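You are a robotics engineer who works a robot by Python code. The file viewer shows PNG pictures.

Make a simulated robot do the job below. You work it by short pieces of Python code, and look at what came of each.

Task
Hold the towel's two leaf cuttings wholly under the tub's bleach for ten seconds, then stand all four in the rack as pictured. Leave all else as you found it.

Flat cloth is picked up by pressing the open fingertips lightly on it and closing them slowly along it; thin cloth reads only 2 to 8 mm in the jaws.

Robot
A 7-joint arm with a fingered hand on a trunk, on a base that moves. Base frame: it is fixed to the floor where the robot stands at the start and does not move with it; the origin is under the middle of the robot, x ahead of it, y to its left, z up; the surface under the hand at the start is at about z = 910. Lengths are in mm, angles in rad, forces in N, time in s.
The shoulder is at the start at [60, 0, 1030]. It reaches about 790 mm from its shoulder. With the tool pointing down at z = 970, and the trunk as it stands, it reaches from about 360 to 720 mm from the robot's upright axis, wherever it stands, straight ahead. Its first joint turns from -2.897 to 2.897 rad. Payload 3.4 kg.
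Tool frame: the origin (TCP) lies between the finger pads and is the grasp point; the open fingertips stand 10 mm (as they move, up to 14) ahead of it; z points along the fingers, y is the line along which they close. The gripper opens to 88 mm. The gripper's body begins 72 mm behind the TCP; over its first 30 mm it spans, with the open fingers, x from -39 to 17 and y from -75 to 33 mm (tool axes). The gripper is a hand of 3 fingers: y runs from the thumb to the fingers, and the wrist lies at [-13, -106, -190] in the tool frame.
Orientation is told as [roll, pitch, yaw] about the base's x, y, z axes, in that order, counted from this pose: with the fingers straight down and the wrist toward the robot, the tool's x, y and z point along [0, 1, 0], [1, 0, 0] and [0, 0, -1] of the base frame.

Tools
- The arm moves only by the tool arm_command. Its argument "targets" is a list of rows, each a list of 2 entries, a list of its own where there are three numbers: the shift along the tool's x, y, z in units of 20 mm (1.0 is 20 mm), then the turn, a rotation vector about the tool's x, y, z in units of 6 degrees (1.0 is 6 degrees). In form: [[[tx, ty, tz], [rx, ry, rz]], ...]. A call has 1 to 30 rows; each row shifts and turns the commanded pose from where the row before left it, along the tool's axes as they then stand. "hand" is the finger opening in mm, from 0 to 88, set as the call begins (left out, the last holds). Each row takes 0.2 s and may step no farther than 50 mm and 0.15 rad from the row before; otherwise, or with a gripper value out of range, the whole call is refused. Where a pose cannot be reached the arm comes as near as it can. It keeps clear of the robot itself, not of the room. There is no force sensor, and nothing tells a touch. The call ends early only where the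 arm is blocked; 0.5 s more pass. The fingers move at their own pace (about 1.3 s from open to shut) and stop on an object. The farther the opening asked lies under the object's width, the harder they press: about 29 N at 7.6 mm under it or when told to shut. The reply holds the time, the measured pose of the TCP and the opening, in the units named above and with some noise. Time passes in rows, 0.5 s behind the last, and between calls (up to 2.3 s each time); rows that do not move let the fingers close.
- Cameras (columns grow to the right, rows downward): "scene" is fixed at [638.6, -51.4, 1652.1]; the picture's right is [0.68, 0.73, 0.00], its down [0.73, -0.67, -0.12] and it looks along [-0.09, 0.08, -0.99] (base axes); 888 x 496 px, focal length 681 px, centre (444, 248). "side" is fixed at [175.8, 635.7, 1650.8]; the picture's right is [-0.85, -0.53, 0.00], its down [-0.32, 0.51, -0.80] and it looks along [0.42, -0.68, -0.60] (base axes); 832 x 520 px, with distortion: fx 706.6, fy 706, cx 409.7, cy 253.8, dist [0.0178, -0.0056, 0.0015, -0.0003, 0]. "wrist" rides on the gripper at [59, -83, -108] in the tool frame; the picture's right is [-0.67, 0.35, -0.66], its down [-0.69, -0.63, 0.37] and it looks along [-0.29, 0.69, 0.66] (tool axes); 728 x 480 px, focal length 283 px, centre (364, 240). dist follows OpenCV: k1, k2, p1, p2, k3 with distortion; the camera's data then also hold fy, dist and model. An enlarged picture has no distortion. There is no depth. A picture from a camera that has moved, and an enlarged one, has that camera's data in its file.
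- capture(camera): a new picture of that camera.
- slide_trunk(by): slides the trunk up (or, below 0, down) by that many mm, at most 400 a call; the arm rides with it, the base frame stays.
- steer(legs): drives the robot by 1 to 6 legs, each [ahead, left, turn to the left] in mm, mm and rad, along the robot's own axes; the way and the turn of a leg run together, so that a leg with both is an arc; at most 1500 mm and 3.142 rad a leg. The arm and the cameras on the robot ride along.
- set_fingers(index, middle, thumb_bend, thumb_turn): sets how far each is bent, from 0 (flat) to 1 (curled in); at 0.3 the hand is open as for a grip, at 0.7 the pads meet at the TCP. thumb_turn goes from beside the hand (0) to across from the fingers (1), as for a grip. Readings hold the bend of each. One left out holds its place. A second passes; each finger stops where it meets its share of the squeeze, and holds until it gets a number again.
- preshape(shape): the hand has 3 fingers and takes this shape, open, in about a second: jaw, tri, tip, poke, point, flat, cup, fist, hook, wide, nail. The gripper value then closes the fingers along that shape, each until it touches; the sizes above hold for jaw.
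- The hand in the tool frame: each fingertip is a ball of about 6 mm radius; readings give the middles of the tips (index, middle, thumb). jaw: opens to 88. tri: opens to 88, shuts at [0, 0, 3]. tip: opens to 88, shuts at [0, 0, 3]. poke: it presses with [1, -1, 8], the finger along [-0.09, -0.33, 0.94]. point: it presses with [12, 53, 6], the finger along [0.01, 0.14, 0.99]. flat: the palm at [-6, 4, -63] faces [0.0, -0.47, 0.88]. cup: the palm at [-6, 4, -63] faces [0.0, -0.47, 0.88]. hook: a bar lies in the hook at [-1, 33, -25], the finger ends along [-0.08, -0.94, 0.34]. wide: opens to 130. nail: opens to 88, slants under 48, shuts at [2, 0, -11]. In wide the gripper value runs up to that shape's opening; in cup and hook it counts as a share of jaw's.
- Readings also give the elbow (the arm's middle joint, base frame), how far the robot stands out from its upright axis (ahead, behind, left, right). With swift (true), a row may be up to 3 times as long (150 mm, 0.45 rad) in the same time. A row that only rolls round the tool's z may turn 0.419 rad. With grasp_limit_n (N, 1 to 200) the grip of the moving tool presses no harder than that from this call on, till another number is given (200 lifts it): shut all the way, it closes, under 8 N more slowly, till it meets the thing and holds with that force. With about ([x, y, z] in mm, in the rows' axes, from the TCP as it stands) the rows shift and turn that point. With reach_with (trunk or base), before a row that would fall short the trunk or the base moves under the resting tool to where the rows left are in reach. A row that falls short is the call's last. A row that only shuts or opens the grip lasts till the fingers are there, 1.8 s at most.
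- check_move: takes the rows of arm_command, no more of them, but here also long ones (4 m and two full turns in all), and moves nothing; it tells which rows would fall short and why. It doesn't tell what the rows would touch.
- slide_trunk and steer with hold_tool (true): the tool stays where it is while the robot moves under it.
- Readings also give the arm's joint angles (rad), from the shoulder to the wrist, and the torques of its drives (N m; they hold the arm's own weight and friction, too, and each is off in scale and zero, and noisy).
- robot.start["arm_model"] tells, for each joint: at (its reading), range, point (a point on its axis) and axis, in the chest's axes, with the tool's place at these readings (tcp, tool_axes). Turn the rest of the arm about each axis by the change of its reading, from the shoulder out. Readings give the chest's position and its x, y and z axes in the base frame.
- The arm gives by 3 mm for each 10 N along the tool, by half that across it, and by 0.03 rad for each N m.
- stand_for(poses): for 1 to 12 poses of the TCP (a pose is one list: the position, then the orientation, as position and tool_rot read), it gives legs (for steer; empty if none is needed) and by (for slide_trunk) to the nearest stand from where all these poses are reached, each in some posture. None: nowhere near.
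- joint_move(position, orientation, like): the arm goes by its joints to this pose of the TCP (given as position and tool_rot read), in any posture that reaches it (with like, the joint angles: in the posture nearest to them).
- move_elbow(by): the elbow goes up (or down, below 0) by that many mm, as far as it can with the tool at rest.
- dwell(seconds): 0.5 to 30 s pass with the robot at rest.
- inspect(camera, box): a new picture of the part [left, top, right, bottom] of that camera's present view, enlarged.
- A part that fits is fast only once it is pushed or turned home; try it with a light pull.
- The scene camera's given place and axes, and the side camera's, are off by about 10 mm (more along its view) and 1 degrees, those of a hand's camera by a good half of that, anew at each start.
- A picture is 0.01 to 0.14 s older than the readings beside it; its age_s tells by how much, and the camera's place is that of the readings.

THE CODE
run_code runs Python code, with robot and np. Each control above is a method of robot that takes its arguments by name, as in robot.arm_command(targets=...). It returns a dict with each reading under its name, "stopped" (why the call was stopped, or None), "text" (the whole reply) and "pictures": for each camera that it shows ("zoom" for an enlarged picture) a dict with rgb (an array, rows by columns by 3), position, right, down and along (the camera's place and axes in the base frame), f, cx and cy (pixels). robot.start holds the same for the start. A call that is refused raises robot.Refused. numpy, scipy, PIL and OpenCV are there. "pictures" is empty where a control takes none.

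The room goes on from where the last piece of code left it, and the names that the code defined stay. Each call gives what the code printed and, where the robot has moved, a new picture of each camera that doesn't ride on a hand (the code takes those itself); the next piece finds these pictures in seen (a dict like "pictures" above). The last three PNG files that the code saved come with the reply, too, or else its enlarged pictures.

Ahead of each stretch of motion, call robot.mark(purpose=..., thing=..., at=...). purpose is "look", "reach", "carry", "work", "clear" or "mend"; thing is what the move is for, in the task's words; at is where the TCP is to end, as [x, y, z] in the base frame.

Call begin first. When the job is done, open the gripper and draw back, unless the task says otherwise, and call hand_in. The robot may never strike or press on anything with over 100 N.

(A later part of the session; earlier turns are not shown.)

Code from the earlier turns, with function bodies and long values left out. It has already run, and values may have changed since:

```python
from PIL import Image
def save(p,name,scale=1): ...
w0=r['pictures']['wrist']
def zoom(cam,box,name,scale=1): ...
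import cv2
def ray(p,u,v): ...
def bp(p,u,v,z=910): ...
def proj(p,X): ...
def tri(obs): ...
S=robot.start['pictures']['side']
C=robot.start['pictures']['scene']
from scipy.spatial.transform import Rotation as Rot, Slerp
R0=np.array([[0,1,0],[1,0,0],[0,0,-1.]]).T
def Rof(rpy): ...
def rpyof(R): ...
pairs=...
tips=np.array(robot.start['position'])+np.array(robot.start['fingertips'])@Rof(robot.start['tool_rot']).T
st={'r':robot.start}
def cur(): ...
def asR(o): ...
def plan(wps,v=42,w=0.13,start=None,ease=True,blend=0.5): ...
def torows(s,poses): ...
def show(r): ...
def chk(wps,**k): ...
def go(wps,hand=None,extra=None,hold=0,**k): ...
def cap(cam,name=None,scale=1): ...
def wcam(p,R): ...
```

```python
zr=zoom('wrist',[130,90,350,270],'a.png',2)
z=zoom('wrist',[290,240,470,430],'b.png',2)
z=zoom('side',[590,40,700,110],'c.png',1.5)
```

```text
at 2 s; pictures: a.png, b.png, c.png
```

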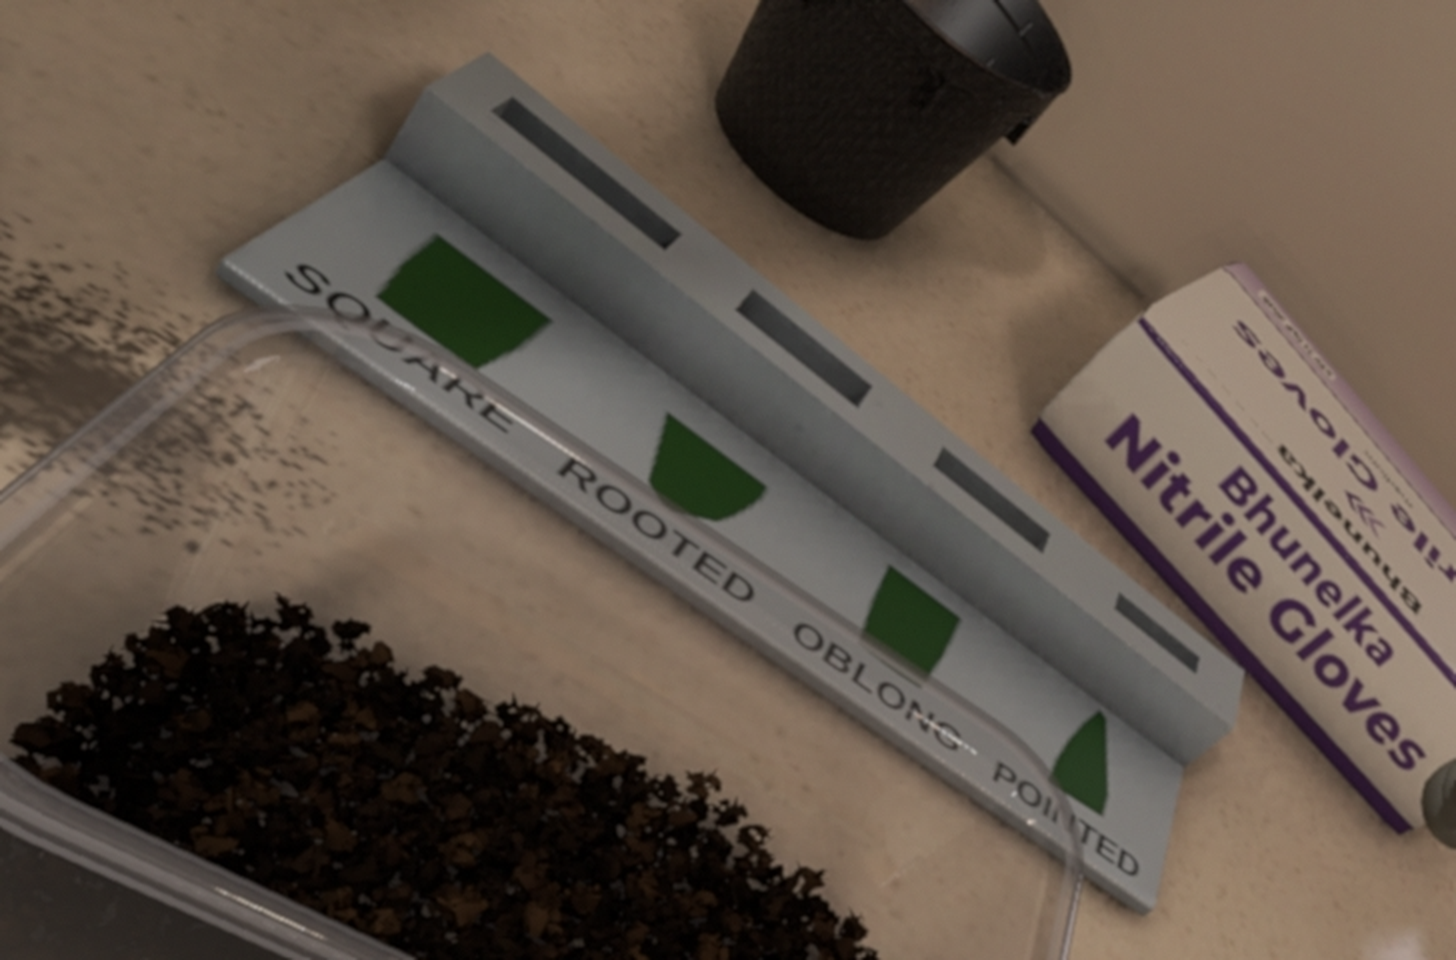

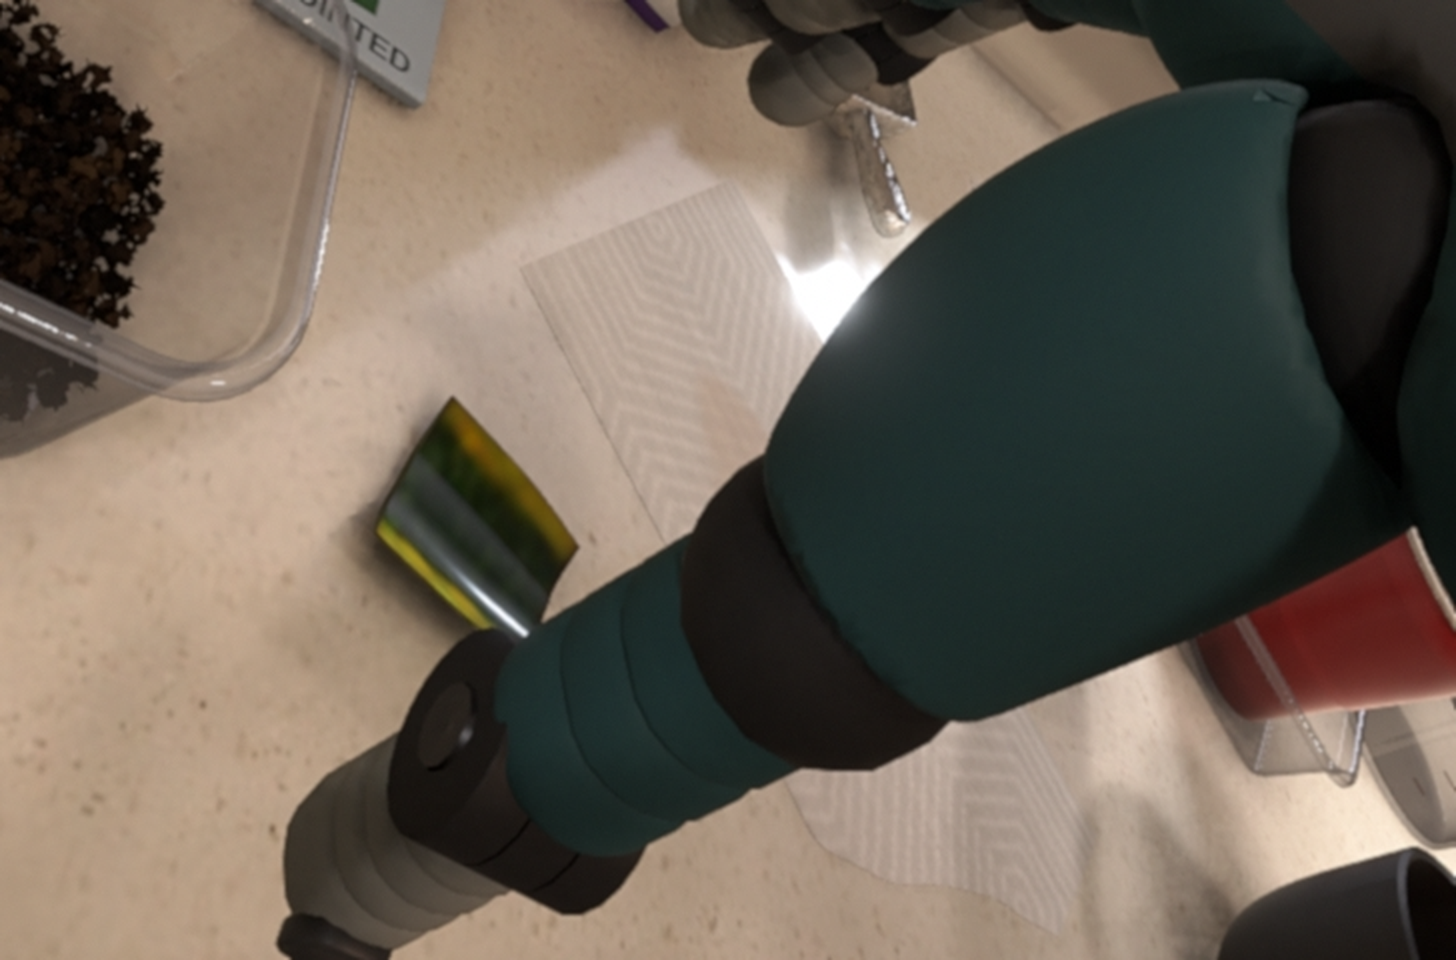

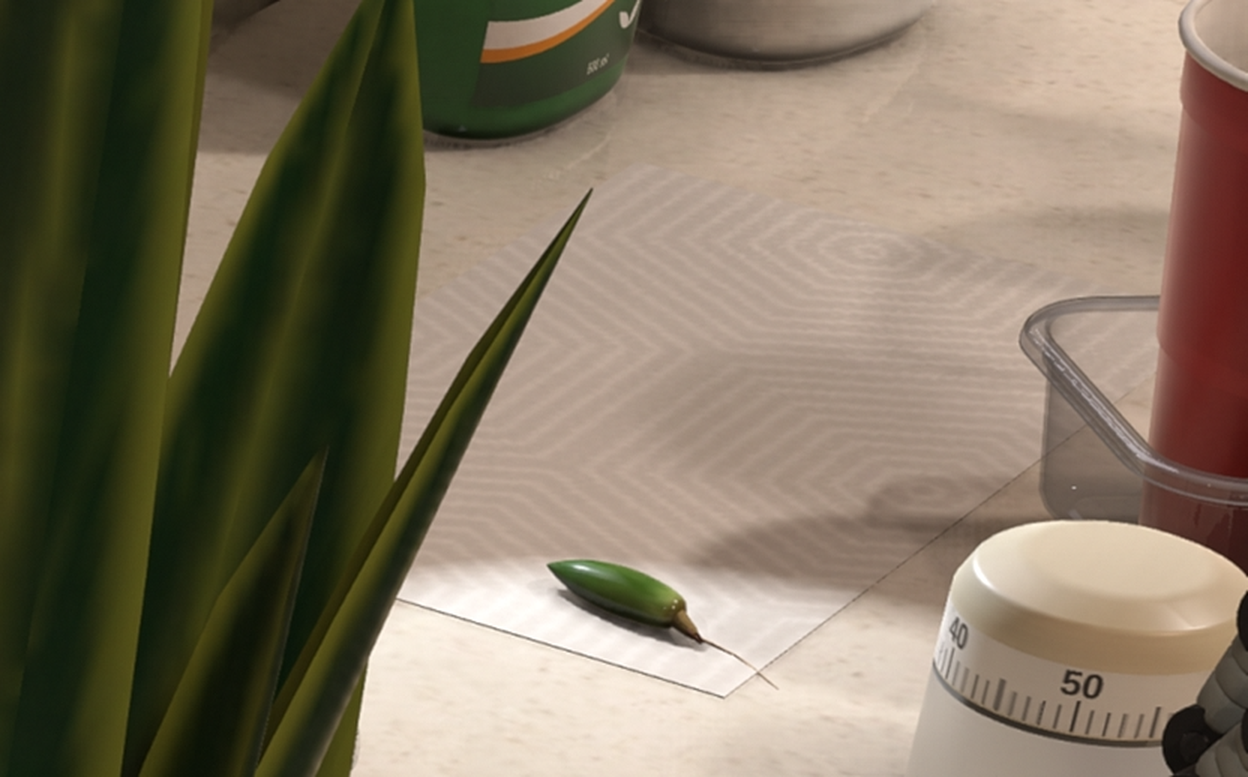

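```python
import pickle,time
def tiles(cam,boxes):
    return [robot.inspect(camera=cam,box=list(map(float,b)))['pictures']['zoom'] for b in boxes]
t0=time.time()
TC=tiles('scene',[[x,y,x+222,y+124] for y in (0,124,248,372) for x in (0,180,360,540) if not (y==0 and x in (0,540))])
TS=tiles('side',[[x,y,x+208,y+130] for y in (100,220,340) for x in (170,350,530)])
TW1=tiles('wrist',[[x,y,x+182,y+120] for y in (0,120,240,360) for x in (0,182)])
print(time.time()-t0)
def ortho(Ts,x0,x1,y0,y1,res=0.5,z=910,fix=None):
    xs=np.arange(x1,x0,-res);ys=np.arange(y1,y0,-res)
    X=np.stack(list(np.meshgrid(xs,ys,indexing='ij'))+[np.full((len(xs),len(ys)),float(z))],-1)
    out=np.zeros(X.shape,np.uint8)
    for p in Ts:
        if fix: p=fix(p)
        d=X-p['position'];zz=d@p['along']
        u=(p['cx']+p['f']*(d@p['right'])/zz).astype(np.float32);v=(p['cy']+p['f']*(d@p['down'])/zz).astype(np.float32)
        H,W=p['rgb'].shape[:2];m=(zz>0)&(u>0)&(v>0)&(u<W-1)&(v<H-1)
        im=cv2.remap(p['rgb'],u,v,cv2.INTER_LINEAR);out[m]=im[m]
    return out
oc=ortho(TC,250,1020,-750,220,0.7);os_=ortho(TS,250,1020,-750,220,0.7);ow=ortho(TW1+[w0],250,1020,-750,220,0.7)
ow=ortho(TW1,250,1020,-750,220,0.7)
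Image.fromarray(oc).save('a.png');Image.fromarray(os_).save('b.png');Image.fromarray(ow).save('c.png')
```

```text
43.56377291679382
at 2 s; pictures: a.png, b.png, c.png
```

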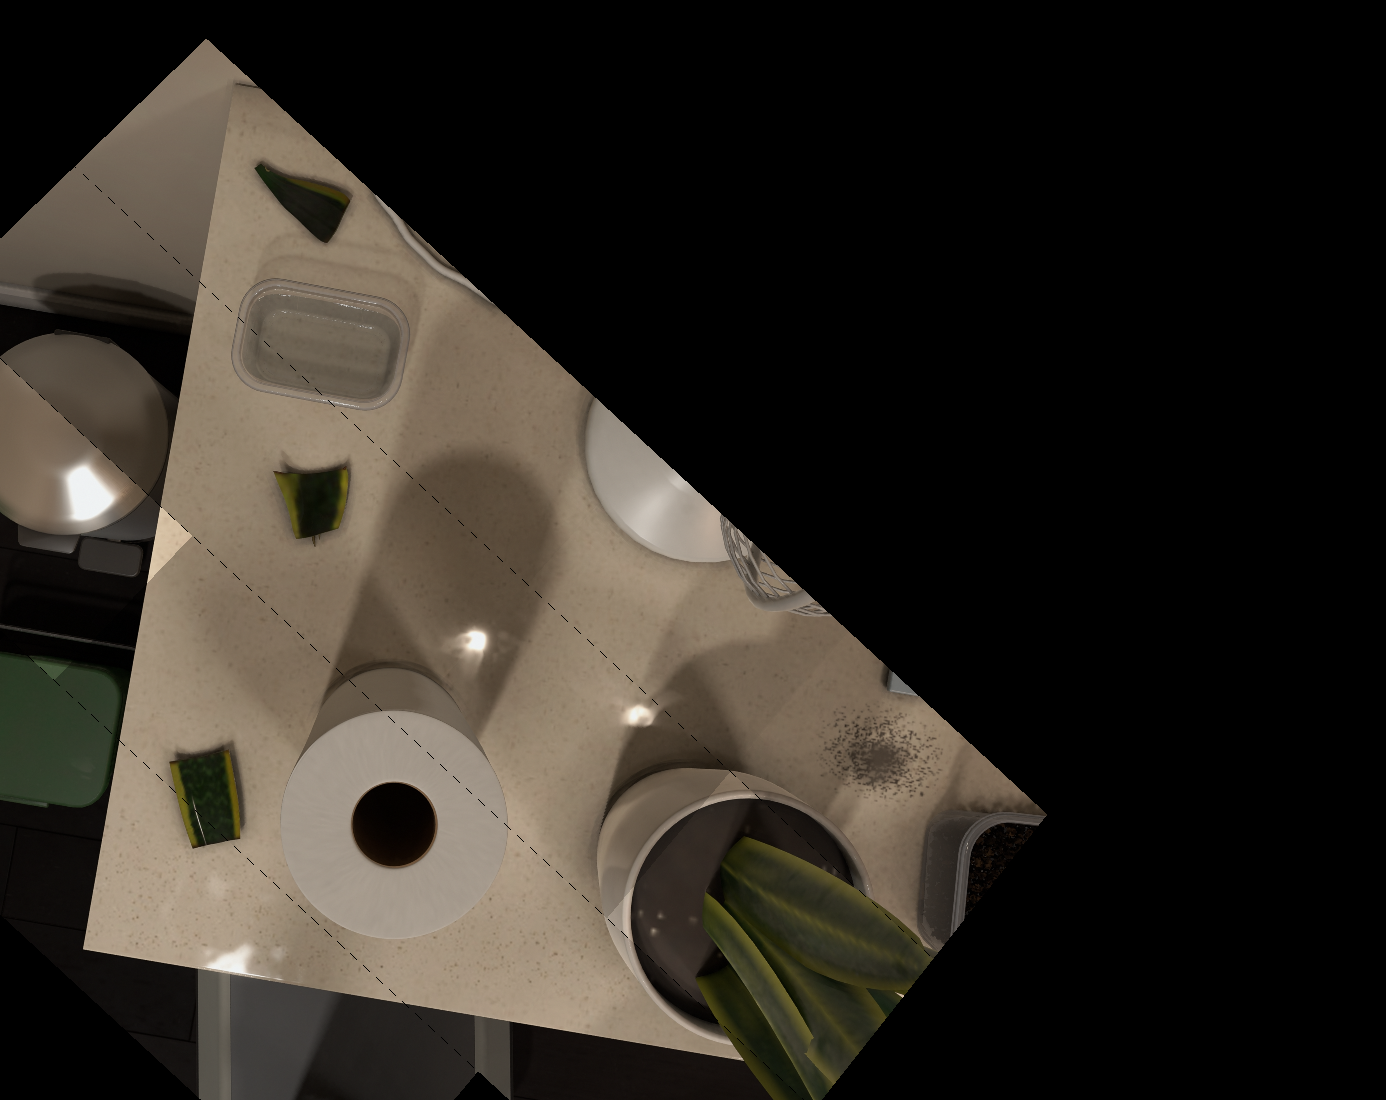

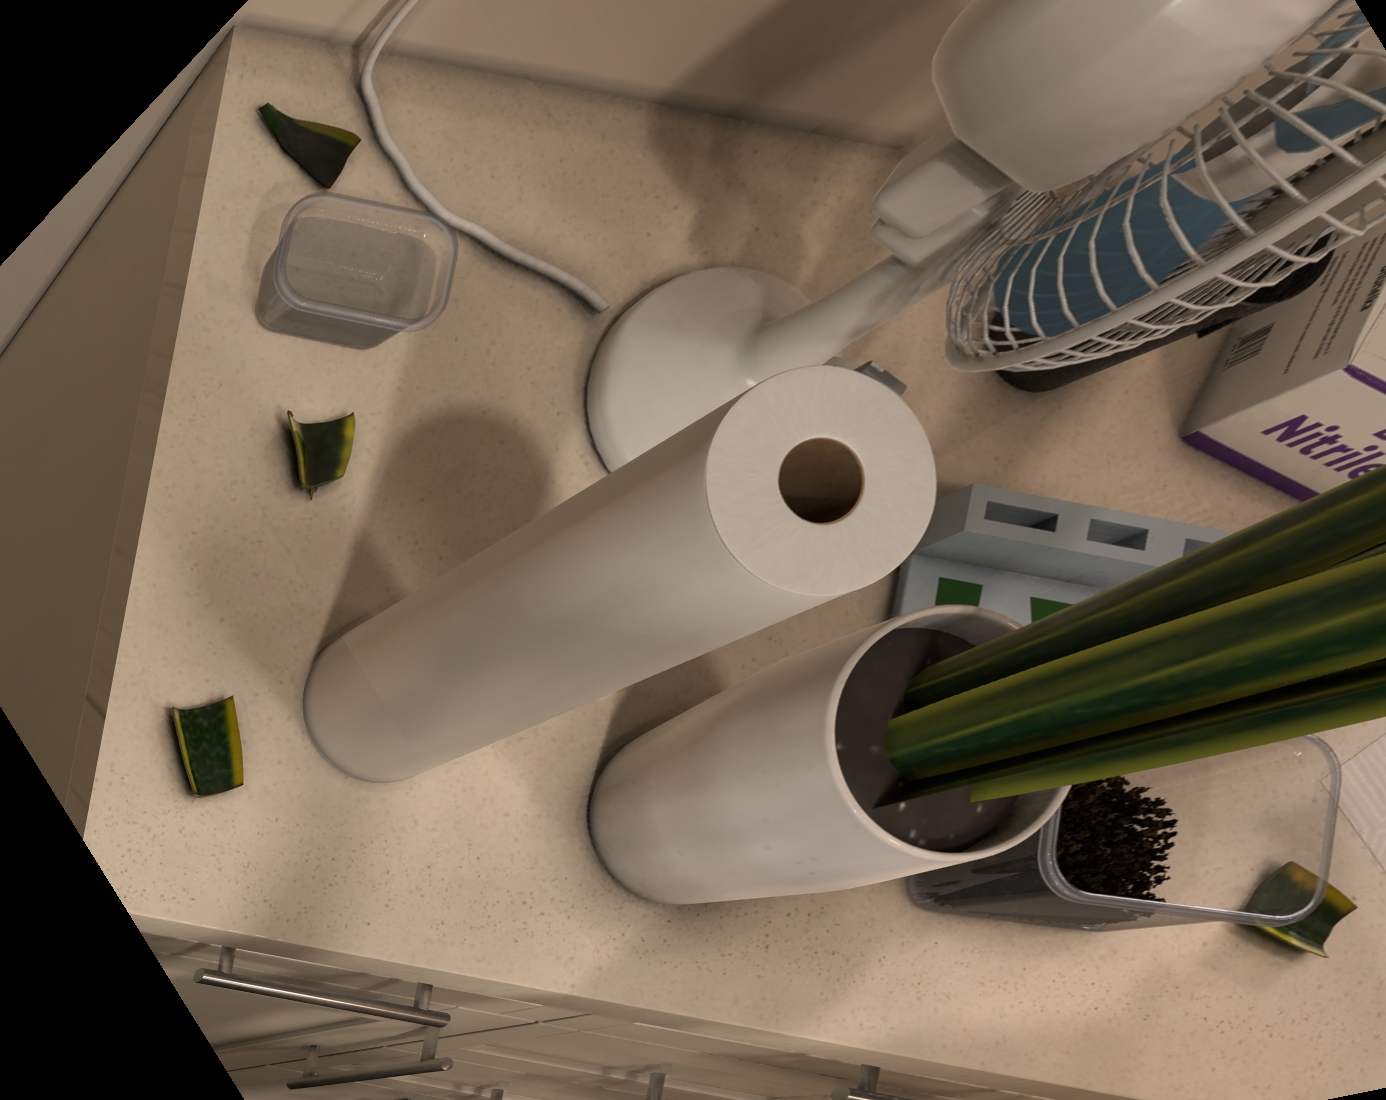

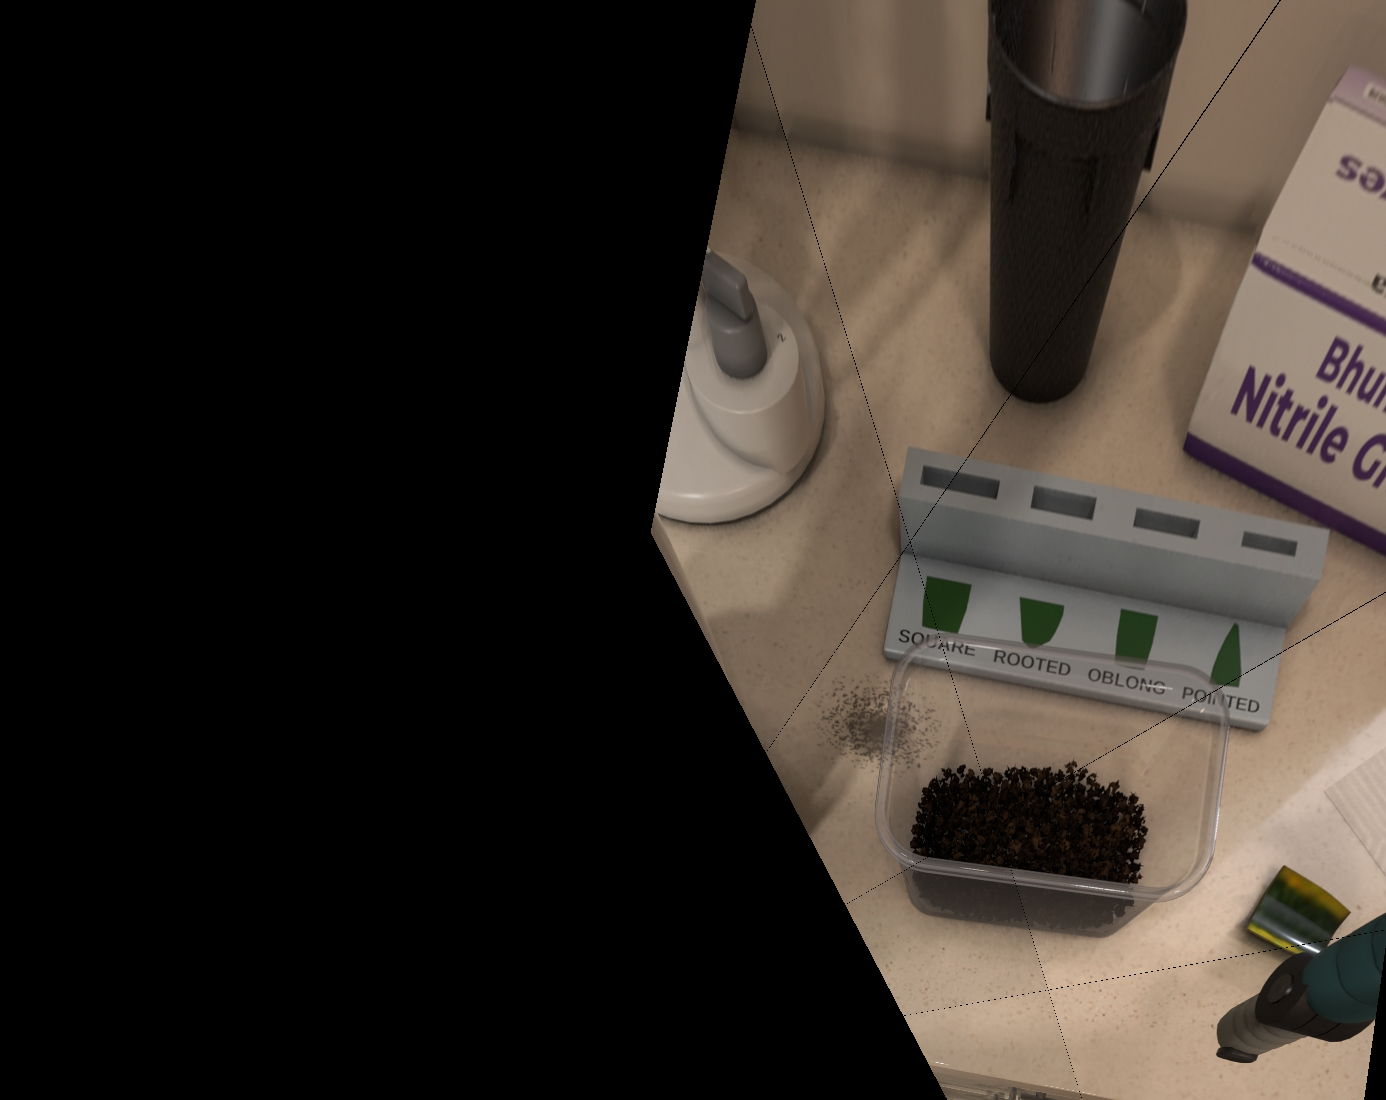

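```python
from scipy.optimize import least_squares
CAL={'scene':np.zeros(6),'side':np.zeros(6),'wrist':np.zeros(6),'z':910.}
def kind(p):
    if np.allclose(p['position'],C['position'],atol=1): return 'scene'
    if np.allclose(p['position'],S['position'],atol=1): return 'side'
    return 'wrist'
def axes(p): 
    M=np.array([p['right'],p['down'],p['along']]).T
    U,_,Vt=np.linalg.svd(M);return U@Vt
def fix(p,cal=None):
    if p.get('fixed'): return p
    cal=cal or CAL;c=cal[kind(p)];M=axes(p);M2=M@Rot.from_rotvec(c[3:]).as_matrix()
    q=dict(p);q.update(position=np.array(p['position'])+M@c[:3],right=M2[:,0],down=M2[:,1],along=M2[:,2],fixed=True);return q
def hp(im):
    g=cv2.cvtColor(im,cv2.COLOR_RGB2GRAY).astype(np.float32);m=(g>25).astype(np.float32)
    l=np.log(g+1);h=cv2.GaussianBlur(l,(0,0),1.2)-cv2.GaussianBlur(l,(0,0),5)
    bad=cv2.dilate(((np.abs(h)>0.16)|(m==0)).astype(np.uint8),np.ones((9,9),np.uint8))
    h[bad>0]=0;return np.clip(h,-0.05,0.05),bad
def match(T1,T2,box,search=40,res=0.5,half=40,step=50,thr=0.42):
    x0,x1,y0,y1=box;z=CAL['z']
    a,ba=hp(ortho(T1,*box,res,z,fix));b,bb=hp(ortho(T2,*box,res,z,fix));s=int(search/res);out=[]
    b=cv2.copyMakeBorder(b,s,s,s,s,cv2.BORDER_CONSTANT,0)
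    for i in range(half,a.shape[0]-half,step):
        for j in range(half,a.shape[1]-half,step):
            if ba[i-half:i+half,j-half:j+half].mean()>0.08: continue
            t=a[i-half:i+half,j-half:j+half];w=b[i-half:i+half+2*s,j-half:j+half+2*s]
            if w.std()<1e-4: continue
            m=cv2.matchTemplate(w+np.random.randn(*w.shape).astype(np.float32)*1e-3,t,cv2.TM_CCOEFF_NORMED);_,mx,_,(dj,di)=cv2.minMaxLoc(m)
            if mx<thr or min(di,dj)==0 or max(di,dj)==2*s: continue
            f=lambda l,c,r:0.5*(l-r)/(l-2*c+r)
            ei=di+f(*m[di-1:di+2,dj])-s;ej=dj+f(*m[di,dj-1:dj+2])-s
            out.append((x1-i*res,y1-j*res,x1-(i+ei)*res,y1-(j+ej)*res,mx))
    out=np.array(out).reshape(-1,5)
    def nrm(p,X):
        q=fix(p);d=(np.c_[X,np.full(len(X),z)]-q['position'])@axes(q);return d/d[:,2:]
    return dict(p1=T1[0],p2=T2[0],n1=nrm(T1[0],out[:,:2]),n2=nrm(T2[0],out[:,2:4]),raw=out)
box=(220,1000,-800,200)
M={}
for n,(a,b) in dict(cs=(TC,TS),sw1=(TS,TW1),cw1=(TC,TW1),sw0=(TS,[w0]),cw0=(TC,[w0]),w01=([w0],TW1)).items():
    M[n]=match(a,b,box,search=48);o=M[n]['raw'];print(n,len(o),np.median(o[:,2:4]-o[:,:2],0) if len(o) else None,np.round(np.median(o[:,4]),2) if len(o) else None)
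```

```text
cs 88 [31.   4.5] 0.85
sw1 87 [-5.3 -3.5] 0.6
cw1 10 [21.7  0.3] 0.73
sw0 139 [-3.  -8.1] 0.64
cw0 33 [24.6  0.5] 0.61
w01 27 [1.1 3.1] 0.48
at 2 s; pictures: none, as the robot has not moved
```

```python
def bpn(p,n,cal):
    q=fix(p,cal);d=n@axes(q).T;return q['position']+d*((cal['z']-q['position'][2])/d[:,2:])
def unpack(x): return {'scene':x[0:6]*SC,'side':x[6:12]*SC,'wrist':x[12:18]*SC*0.55,'z':910+x[18]*3}
SC=np.array([7,7,12,0.012,0.012,0.012])
Sn={k:v for k,v in S.items() if k not in('dist','fy')}
PT=[(Sn,tips[0],(624.9,241.8),1.0),(Sn,tips[2],(693.7,262.0),1.0),(C,tips[0],(49.5,222.5),1.5)]
def resid(x):
    cal=unpack(x);r=[x*3]
    for n,m in M.items():
        if len(m['raw'])==0: continue
        e=(bpn(m['p1'],m['n1'],cal)-bpn(m['p2'],m['n2'],cal))[:,:2].ravel()/m.get('sig',0.5)
        r.append(np.sign(e)*np.sqrt(2*np.log1p(e*e/2)))
    for p,X,uv,s in PT: r.append((proj(fix(p,cal),X)-uv)/s*3)
    return np.concatenate(r)
def solve(x0):
    global CAL
    s=least_squares(resid,x0);CAL=unpack(s.x)
    print(np.round(s.x,2).tolist(),CAL['z'])
    for n,m in M.items():
        if len(m['raw']): e=np.linalg.norm(bpn(m['p1'],m['n1'],CAL)-bpn(m['p2'],m['n2'],CAL),axis=1);print(n,len(e),'med %.2f'%np.median(e),(e<1.5).sum())
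    print([np.round(proj(fix(p),X)-uv,1).tolist() for p,X,uv,s in PT])
    return s.x
# reject gross outliers first, start from a plain fit
for n,m in M.items():
    o=m['raw'];d=o[:,2:4]-o[:,:2];k=np.linalg.norm(d-np.median(d,0),axis=1)<12
    m.update(raw=o[k],n1=m['n1'][k],n2=m['n2'][k],sig=10)
xc=solve(np.zeros(19))
for m in M.values(): m['sig']=0.5
xc=solve(xc)
for n,(a,b) in dict(cs=(TC,TS),sw1=(TS,TW1),cw1=(TC,TW1),sw0=(TS,[w0]),cw0=(TC,[w0]),w01=([w0],TW1)).items():
    M[n]=match(a,b,box,search=5,thr=0.45)
xc=solve(xc)
```

```text
[1.06, 0.91, -0.18, -1.29, 1.41, 0.17, -0.1, -0.34, 0.48, -0.15, 0.17, -0.61, -0.06, -0.78, 0.21, 0.51, -0.18, -0.25, 0.06] 910.1651922031936
cs 78 med 2.49 15
sw1 62 med 2.32 13
cw1 10 med 0.79 10
sw0 86 med 1.77 14
cw0 27 med 1.57 13
w01 10 med 1.97 2
[[-1.0, -0.0], [0.5, -0.3], [0.1, -0.1]]
[1.29, 1.11, -0.11, -1.46, 1.18, 0.89, -0.18, -0.38, 1.02, -0.13, 0.38, -0.48, -0.3, -0.99, 0.45, 0.61, 0.12, -0.87, 0.04] 910.1159441265809
cs 78 med 0.17 75
sw1 62 med 0.20 58
cw1 10 med 0.13 10
sw0 86 med 0.16 75
cw0 27 med 0.26 22
w01 10 med 1.15 6
[[-1.3, -0.1], [0.7, -0.3], [0.1, 0.3]]
[1.25, 1.12, -0.1, -1.49, 1.2, 0.92, -0.23, -0.41, 1.06, -0.14, 0.41, -0.48, -0.24, -0.99, 0.48, 0.56, 0.07, -0.87, 0.01] 910.0293665914456
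cs 77 med 0.14 75
sw1 68 med 0.17 67
cw1 8 med 0.23 8
sw0 86 med 0.11 81
cw0 19 med 0.23 18
w01 9 med 0.72 6
[[-1.2, -0.0], [0.8, -0.3], [0.1, 0.2]]
at 2 s; pictures: none, as the robot has not moved
```

```python
Z={}
def zc(cam,X,wpx,name=None):
    base={'scene':C,'side':Sn}.get(cam) or cap('wrist')
    u,v=proj(fix(base),X);H,W=base['rgb'].shape[:2];h=wpx*H/W
    u=np.clip(u,wpx/2,W-wpx/2);v=np.clip(v,h/2,H-h/2)
    p=robot.inspect(camera=cam,box=[float(u-wpx/2),float(v-h/2),float(u+wpx/2),float(v+h/2)])['pictures']['zoom']
    if name: Z[name]=p
    return p
def bright(im,g=0.7): return (255*(im/255.)**g).astype(np.uint8)
def stack(ps,name,g=0.7):
    W=max(p['rgb'].shape[1] for p in ps)
    Image.fromarray(np.vstack([np.pad(bright(p['rgb'],g),((0,max(0,520-p['rgb'].shape[0])),(0,W-p['rgb'].shape[1]),(0,0))) for p in ps])).save(name)
for n,X in dict(A=(487,76,915),B=(695,3,915),C=(908,8,915)).items():
    stack([zc('scene',X,130,n+'c'),zc('side',X,90,n+'s')],n+'.png')
```

```text
at 2 s; pictures: A.png, B.png, C.png
```

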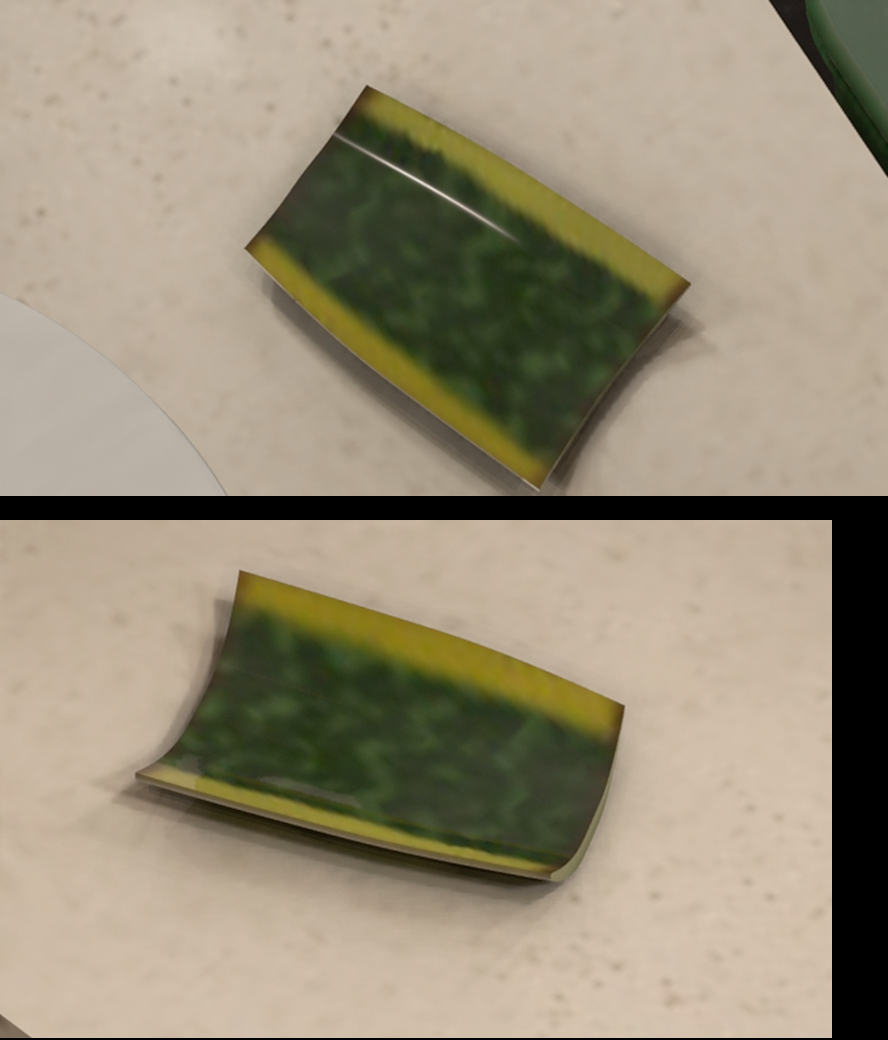

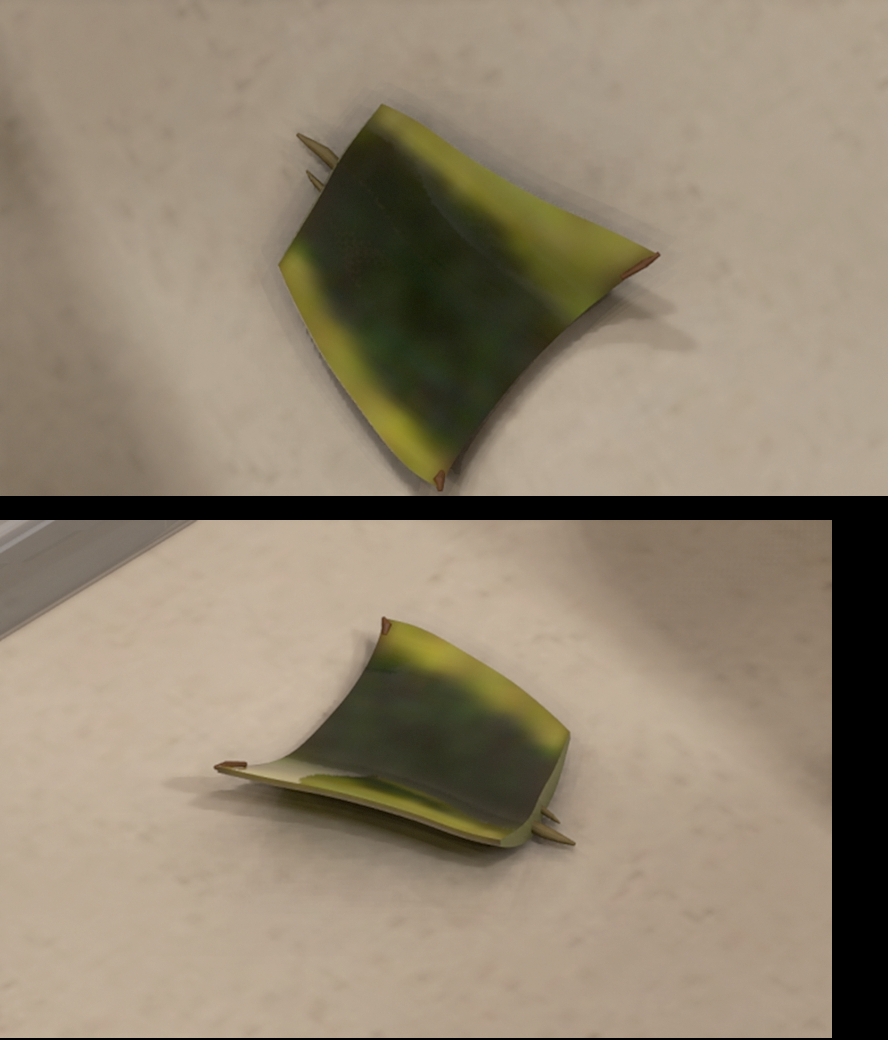

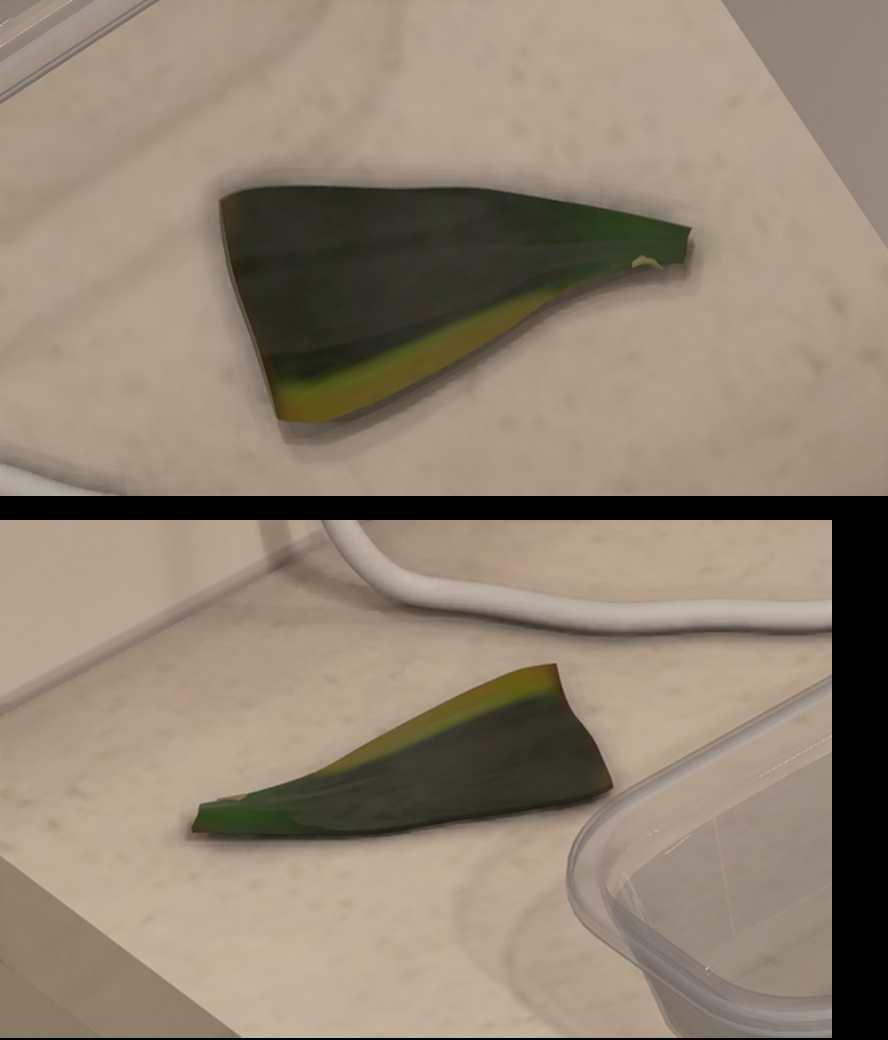

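```python
def T2(a,ua,b,ub,off=520):
    X,res=tri([(fix(Z[a]),*ua),(fix(Z[b]),ub[0],ub[1]-off)]);return X,res[0]
G={}
pts={'A':{'bl':((367,86),(551,874)),'br':((245,248),(624,706)),'tl':((690,284),(136,774)),'tr':((540,488),(240,571))},
'B':{'bl':((382,104),(501,838)),'br':((279,265),(569,733)),'tl':((659,254),(215,767)),'tr':((440,490),(384,618)),'root':((297,134),(575,844))},
'C':{'bl':((221,201),(612,787)),'br':((278,418),(556,664)),'tl':((691,228),(193,830)),'tr':((685,263),(200,804))}}
for n,d in pts.items():
    G[n]={}
    for k,(a,b) in d.items():
        X,e=T2(n+'c',a,n+'s',b);G[n][k]=X;print(n,k,X,round(e,2))
    g=G[n];print('  wb',np.linalg.norm(g['bl']-g['br']),'wt',np.linalg.norm(g['tl']-g['tr']),'len',np.linalg.norm((g['tl']+g['tr']-g['bl']-g['br'])/2))
stack([zc('scene',(803,0,930),200,'Tc'),zc('side',(803,0,930),110,'Ts')],'a.png')
stack([zc('wrist',(375,-688,915),110,'Dw'),zc('side',(375,-688,915),70,'Ds')],'b.png')
stack([zc('wrist',(625,-470,930),170,'Rw'),zc('side',(625,-470,930),90,'Rs')],'c.png')
```

```text
A bl [460.1  84.4 920.1] 0.07
A br [466.3  51.8 920.2] 0.01
A tl [519.5 100.  919.9] 0.02
A tr [527.3  59.4 920.2] 0.11
  wb 33.123510548612515 wt 41.33558256837455 len 61.301565467345576
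B bl [671.6  11.1 919.8] 0.14
B br [678.8 -18.  917.2] 0.1
B tl [718.1  26.  924.3] 0.09
B tr [721.4 -23.9 918.3] 0.1
B root [666.   -1.3 911.5] 0.08
  wb 30.053762114240527 wt 50.362011223043545 len 44.854597132352595
C bl [879.9 -12.1 911.9] 0.18
C br [907.5 -28.9 917.3] 0.12
C tl [932.8  38.1 913.5] 0.25
C tr [935.3  33.5 915.2] 0.22
  wb 32.81721836092127 wt 5.515240402073528 len 69.29343711982989
at 2 s; pictures: a.png, b.png, c.png
```

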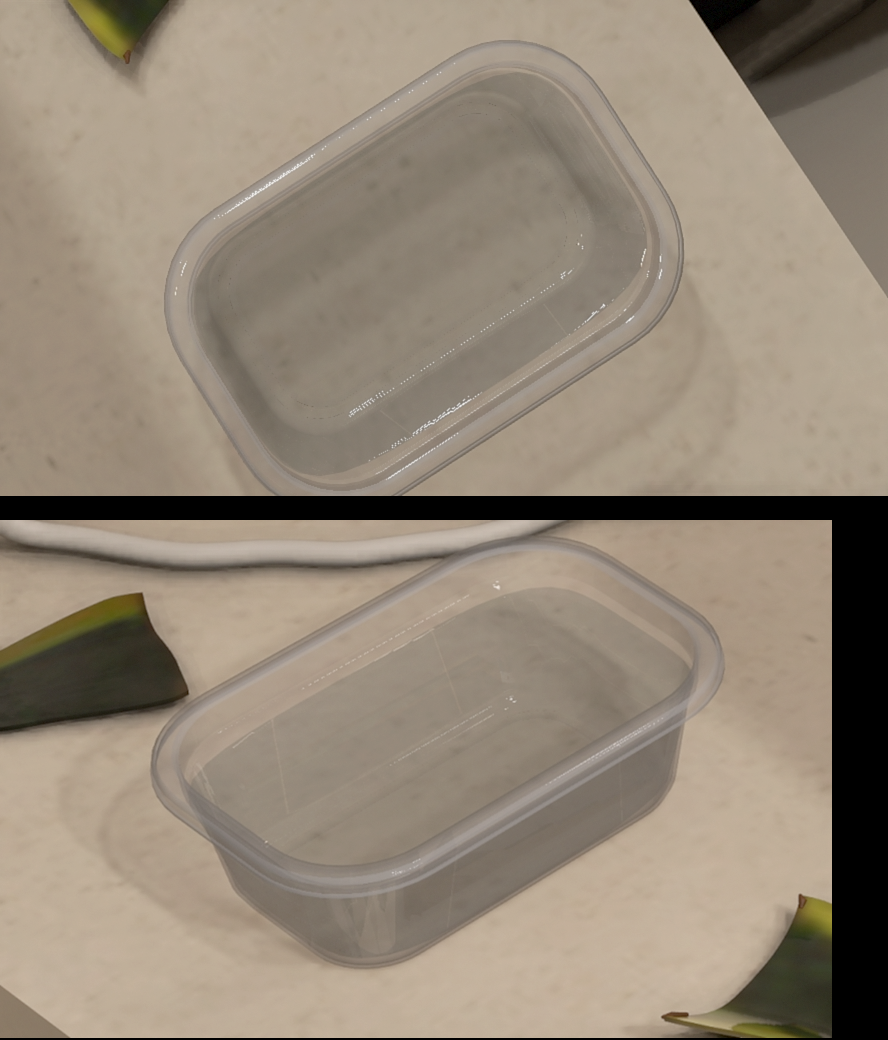

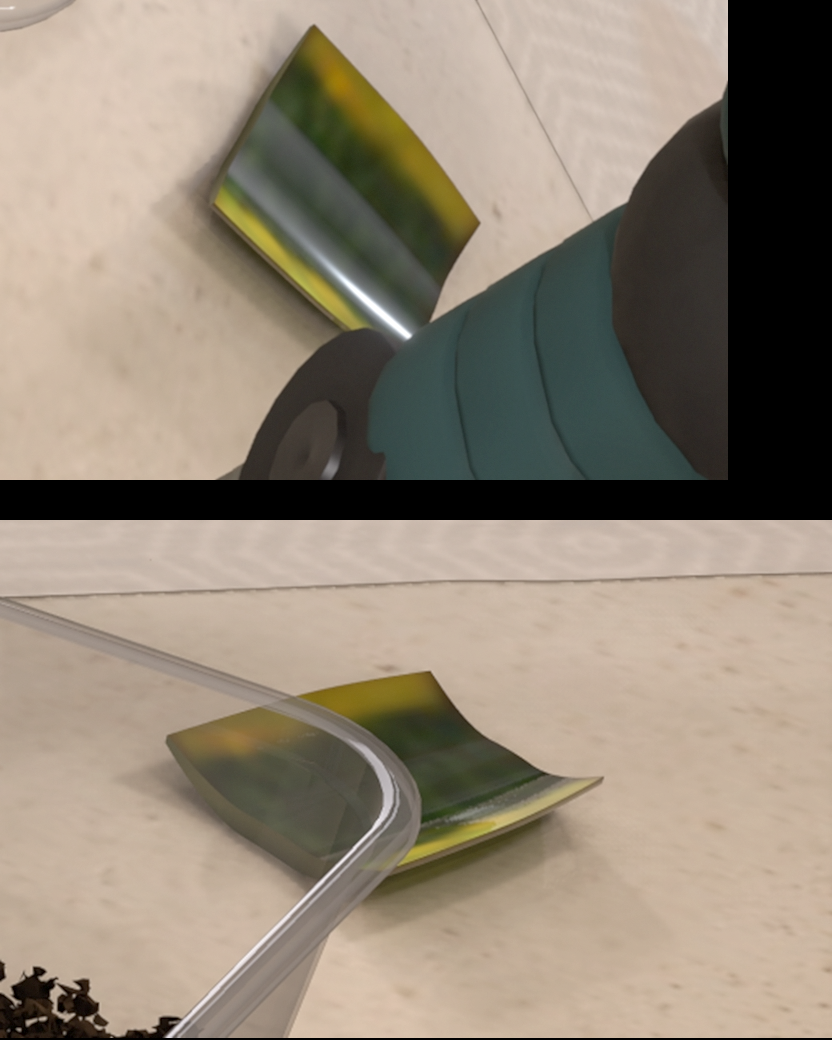

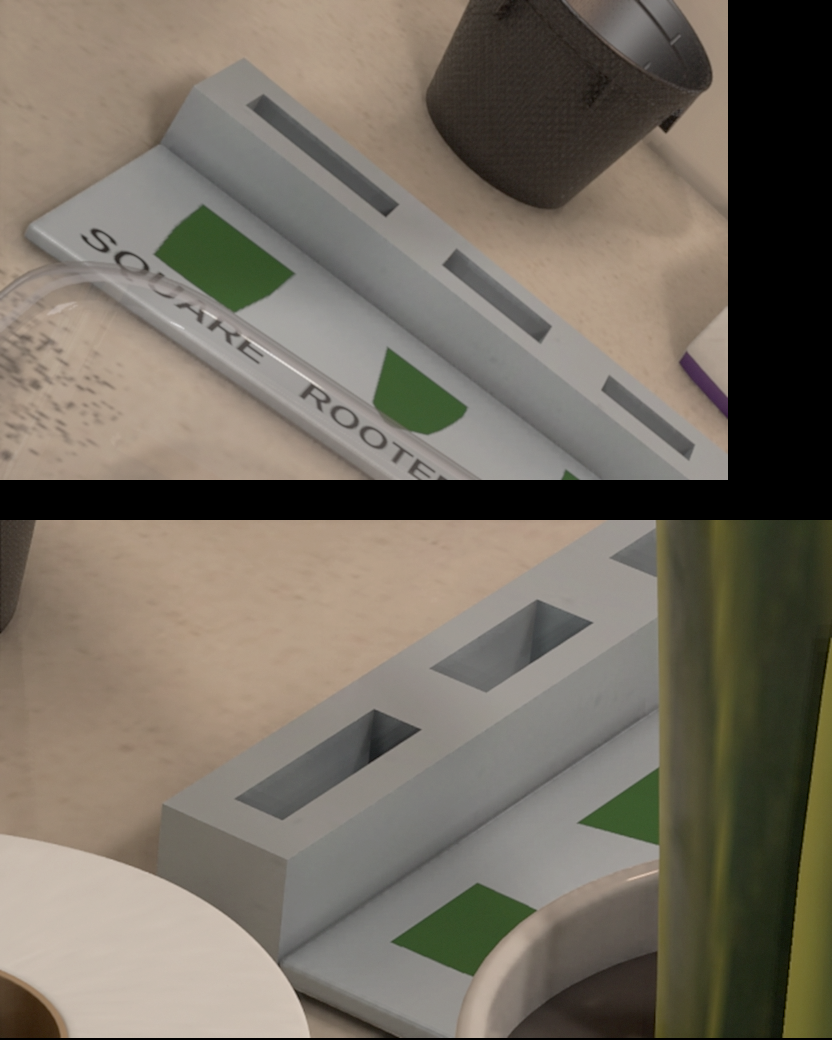

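```python
rk={'top_bl':((244,58),(164,805)),'top_fl':((195,88),(290,858)),'s1_bl':((261,95),(236,799)),'s1_fl':((246,105),(281,819)),'s1_br':((398,205),(374,710)),'s1_fr':((387,216),(421,730)),
's2_bl':((456,249),(430,668)),'s2_fl':((443,264),(486,692)),'s2_br':((551,326),(537,600)),'s2_fr':((542,342),(593,623)),'s3_bl':((609,376),(610,558)),'foot':((162,144),(281,959)),'pic':((204,205),(391,942)),'pic2':((295,273),(478,883))}
RK={}
for k,(a,b) in rk.items():
    X,e=T2('Rw',a,'Rs',b);RK[k]=X;print(k,X,round(e,2))
G['D']={}
for k,(a,b) in {'br':((314,25),(167,738)),'tr':((479,224),(430,671))}.items():
    X,e=T2('Dw',a,'Ds',b);G['D'][k]=X;print('D',k,X,round(e,2))
for z in (918,920,922): print(z,bp(fix(Z['Dw']),213,205,z),bp(fix(Z['Ds']),604,777-520,z))
zt=np.mean([RK[k][2] for k in RK if k[0] in 'st'])
print('top z',zt)
q=fix(zr)
for n,cs in dict(s1=[(512,97),(492,111),(680,234),(666,249)],s2=[(754,290),(737,310),(872,386),(860,407)],s3=[(943,448),(934,466),(1050,533),(1045,553)],s4=[(1121,593),(1115,609),(1199,656),(1197,672)],top=[(490,53),(428,90),(1244,672),(1233,724)]).items():
    P=np.array([bp(q,u/2,v/2,zt) for u,v in cs]);print(n,P.mean(0),'len',np.linalg.norm(P[2]+P[3]-P[0]-P[1])/2,'w',np.linalg.norm(P[0]+P[2]-P[1]-P[3])/2,'dir',np.degrees(np.arctan2(*(P[0]+P[1]-P[2]-P[3])[[0,1]])))
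ims=[]
for z in (912,938,948):
    ims.append(np.hstack([bright(ortho([Z[k]],740,865,-75,75,0.4,z,fix)) for k in ('Tc','Ts')]))
Image.fromarray(np.vstack(ims)).resize((750*3//2,ims[0].shape[0]*9//2)).save('a.png')
```

```text
top_bl [ 657.5 -416.1  941.6] 0.34
top_fl [ 626.4 -410.9  941.8] 0.04
s1_bl [ 645.6 -425.3  941.6] 0.18
s1_fl [ 634.6 -423.5  941.8] 0.14
s1_br [ 637.3 -473.1  941.4] 0.01
s1_fr [ 625.8 -471.1  941.9] 0.58
s2_bl [ 634.6 -494.8  941.5] 0.0
s2_fl [ 620.7 -492.2  941.9] 0.43
s2_br [ 627.5 -533.2  941.5] 0.08
s2_fr [ 613.6 -530.9  942.1] 0.67
s3_bl [ 621.8 -558.8  941.2] 0.02
foot [ 626.2 -410.8  917.7] 0.1
pic [ 609.8 -428.2  918.1] 0.17
pic2 [ 604.  -457.8  918.5] 0.17
D br [ 414.5 -670.9  919.5] 0.25
D tr [ 382.4 -715.8  920.2] 0.0
918 [ 372.2 -647.6  918. ] [ 348.5 -700.3  918. ]
920 [ 371.2 -646.   920. ] [ 348.  -696.6  920. ]
922 [ 370.1 -644.5  922. ] [ 347.6 -693.   922. ]
top z 941.6764835048915
s1 [ 636.4 -448.4  941.7] len 48.23910733716721 w 10.805237182943971 dir 10.28067818149584
s2 [ 624.6 -513.3  941.7] len 39.275269720017874 w 13.27830782525594 dir 10.047234489201585
s3 [ 612.4 -577.6  941.7] len 40.487335409821206 w 10.873388129258567 dir 9.27450719658372
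s4 [ 600.8 -642.   941.7] len 33.77404453889462 w 9.022182267901409 dir 9.252572518454032
top [ 618.4 -545.1  941.7] len 266.9407616622772 w 30.741926817063273 dir 10.325216865418913
at 2 s; pictures: a.png
```

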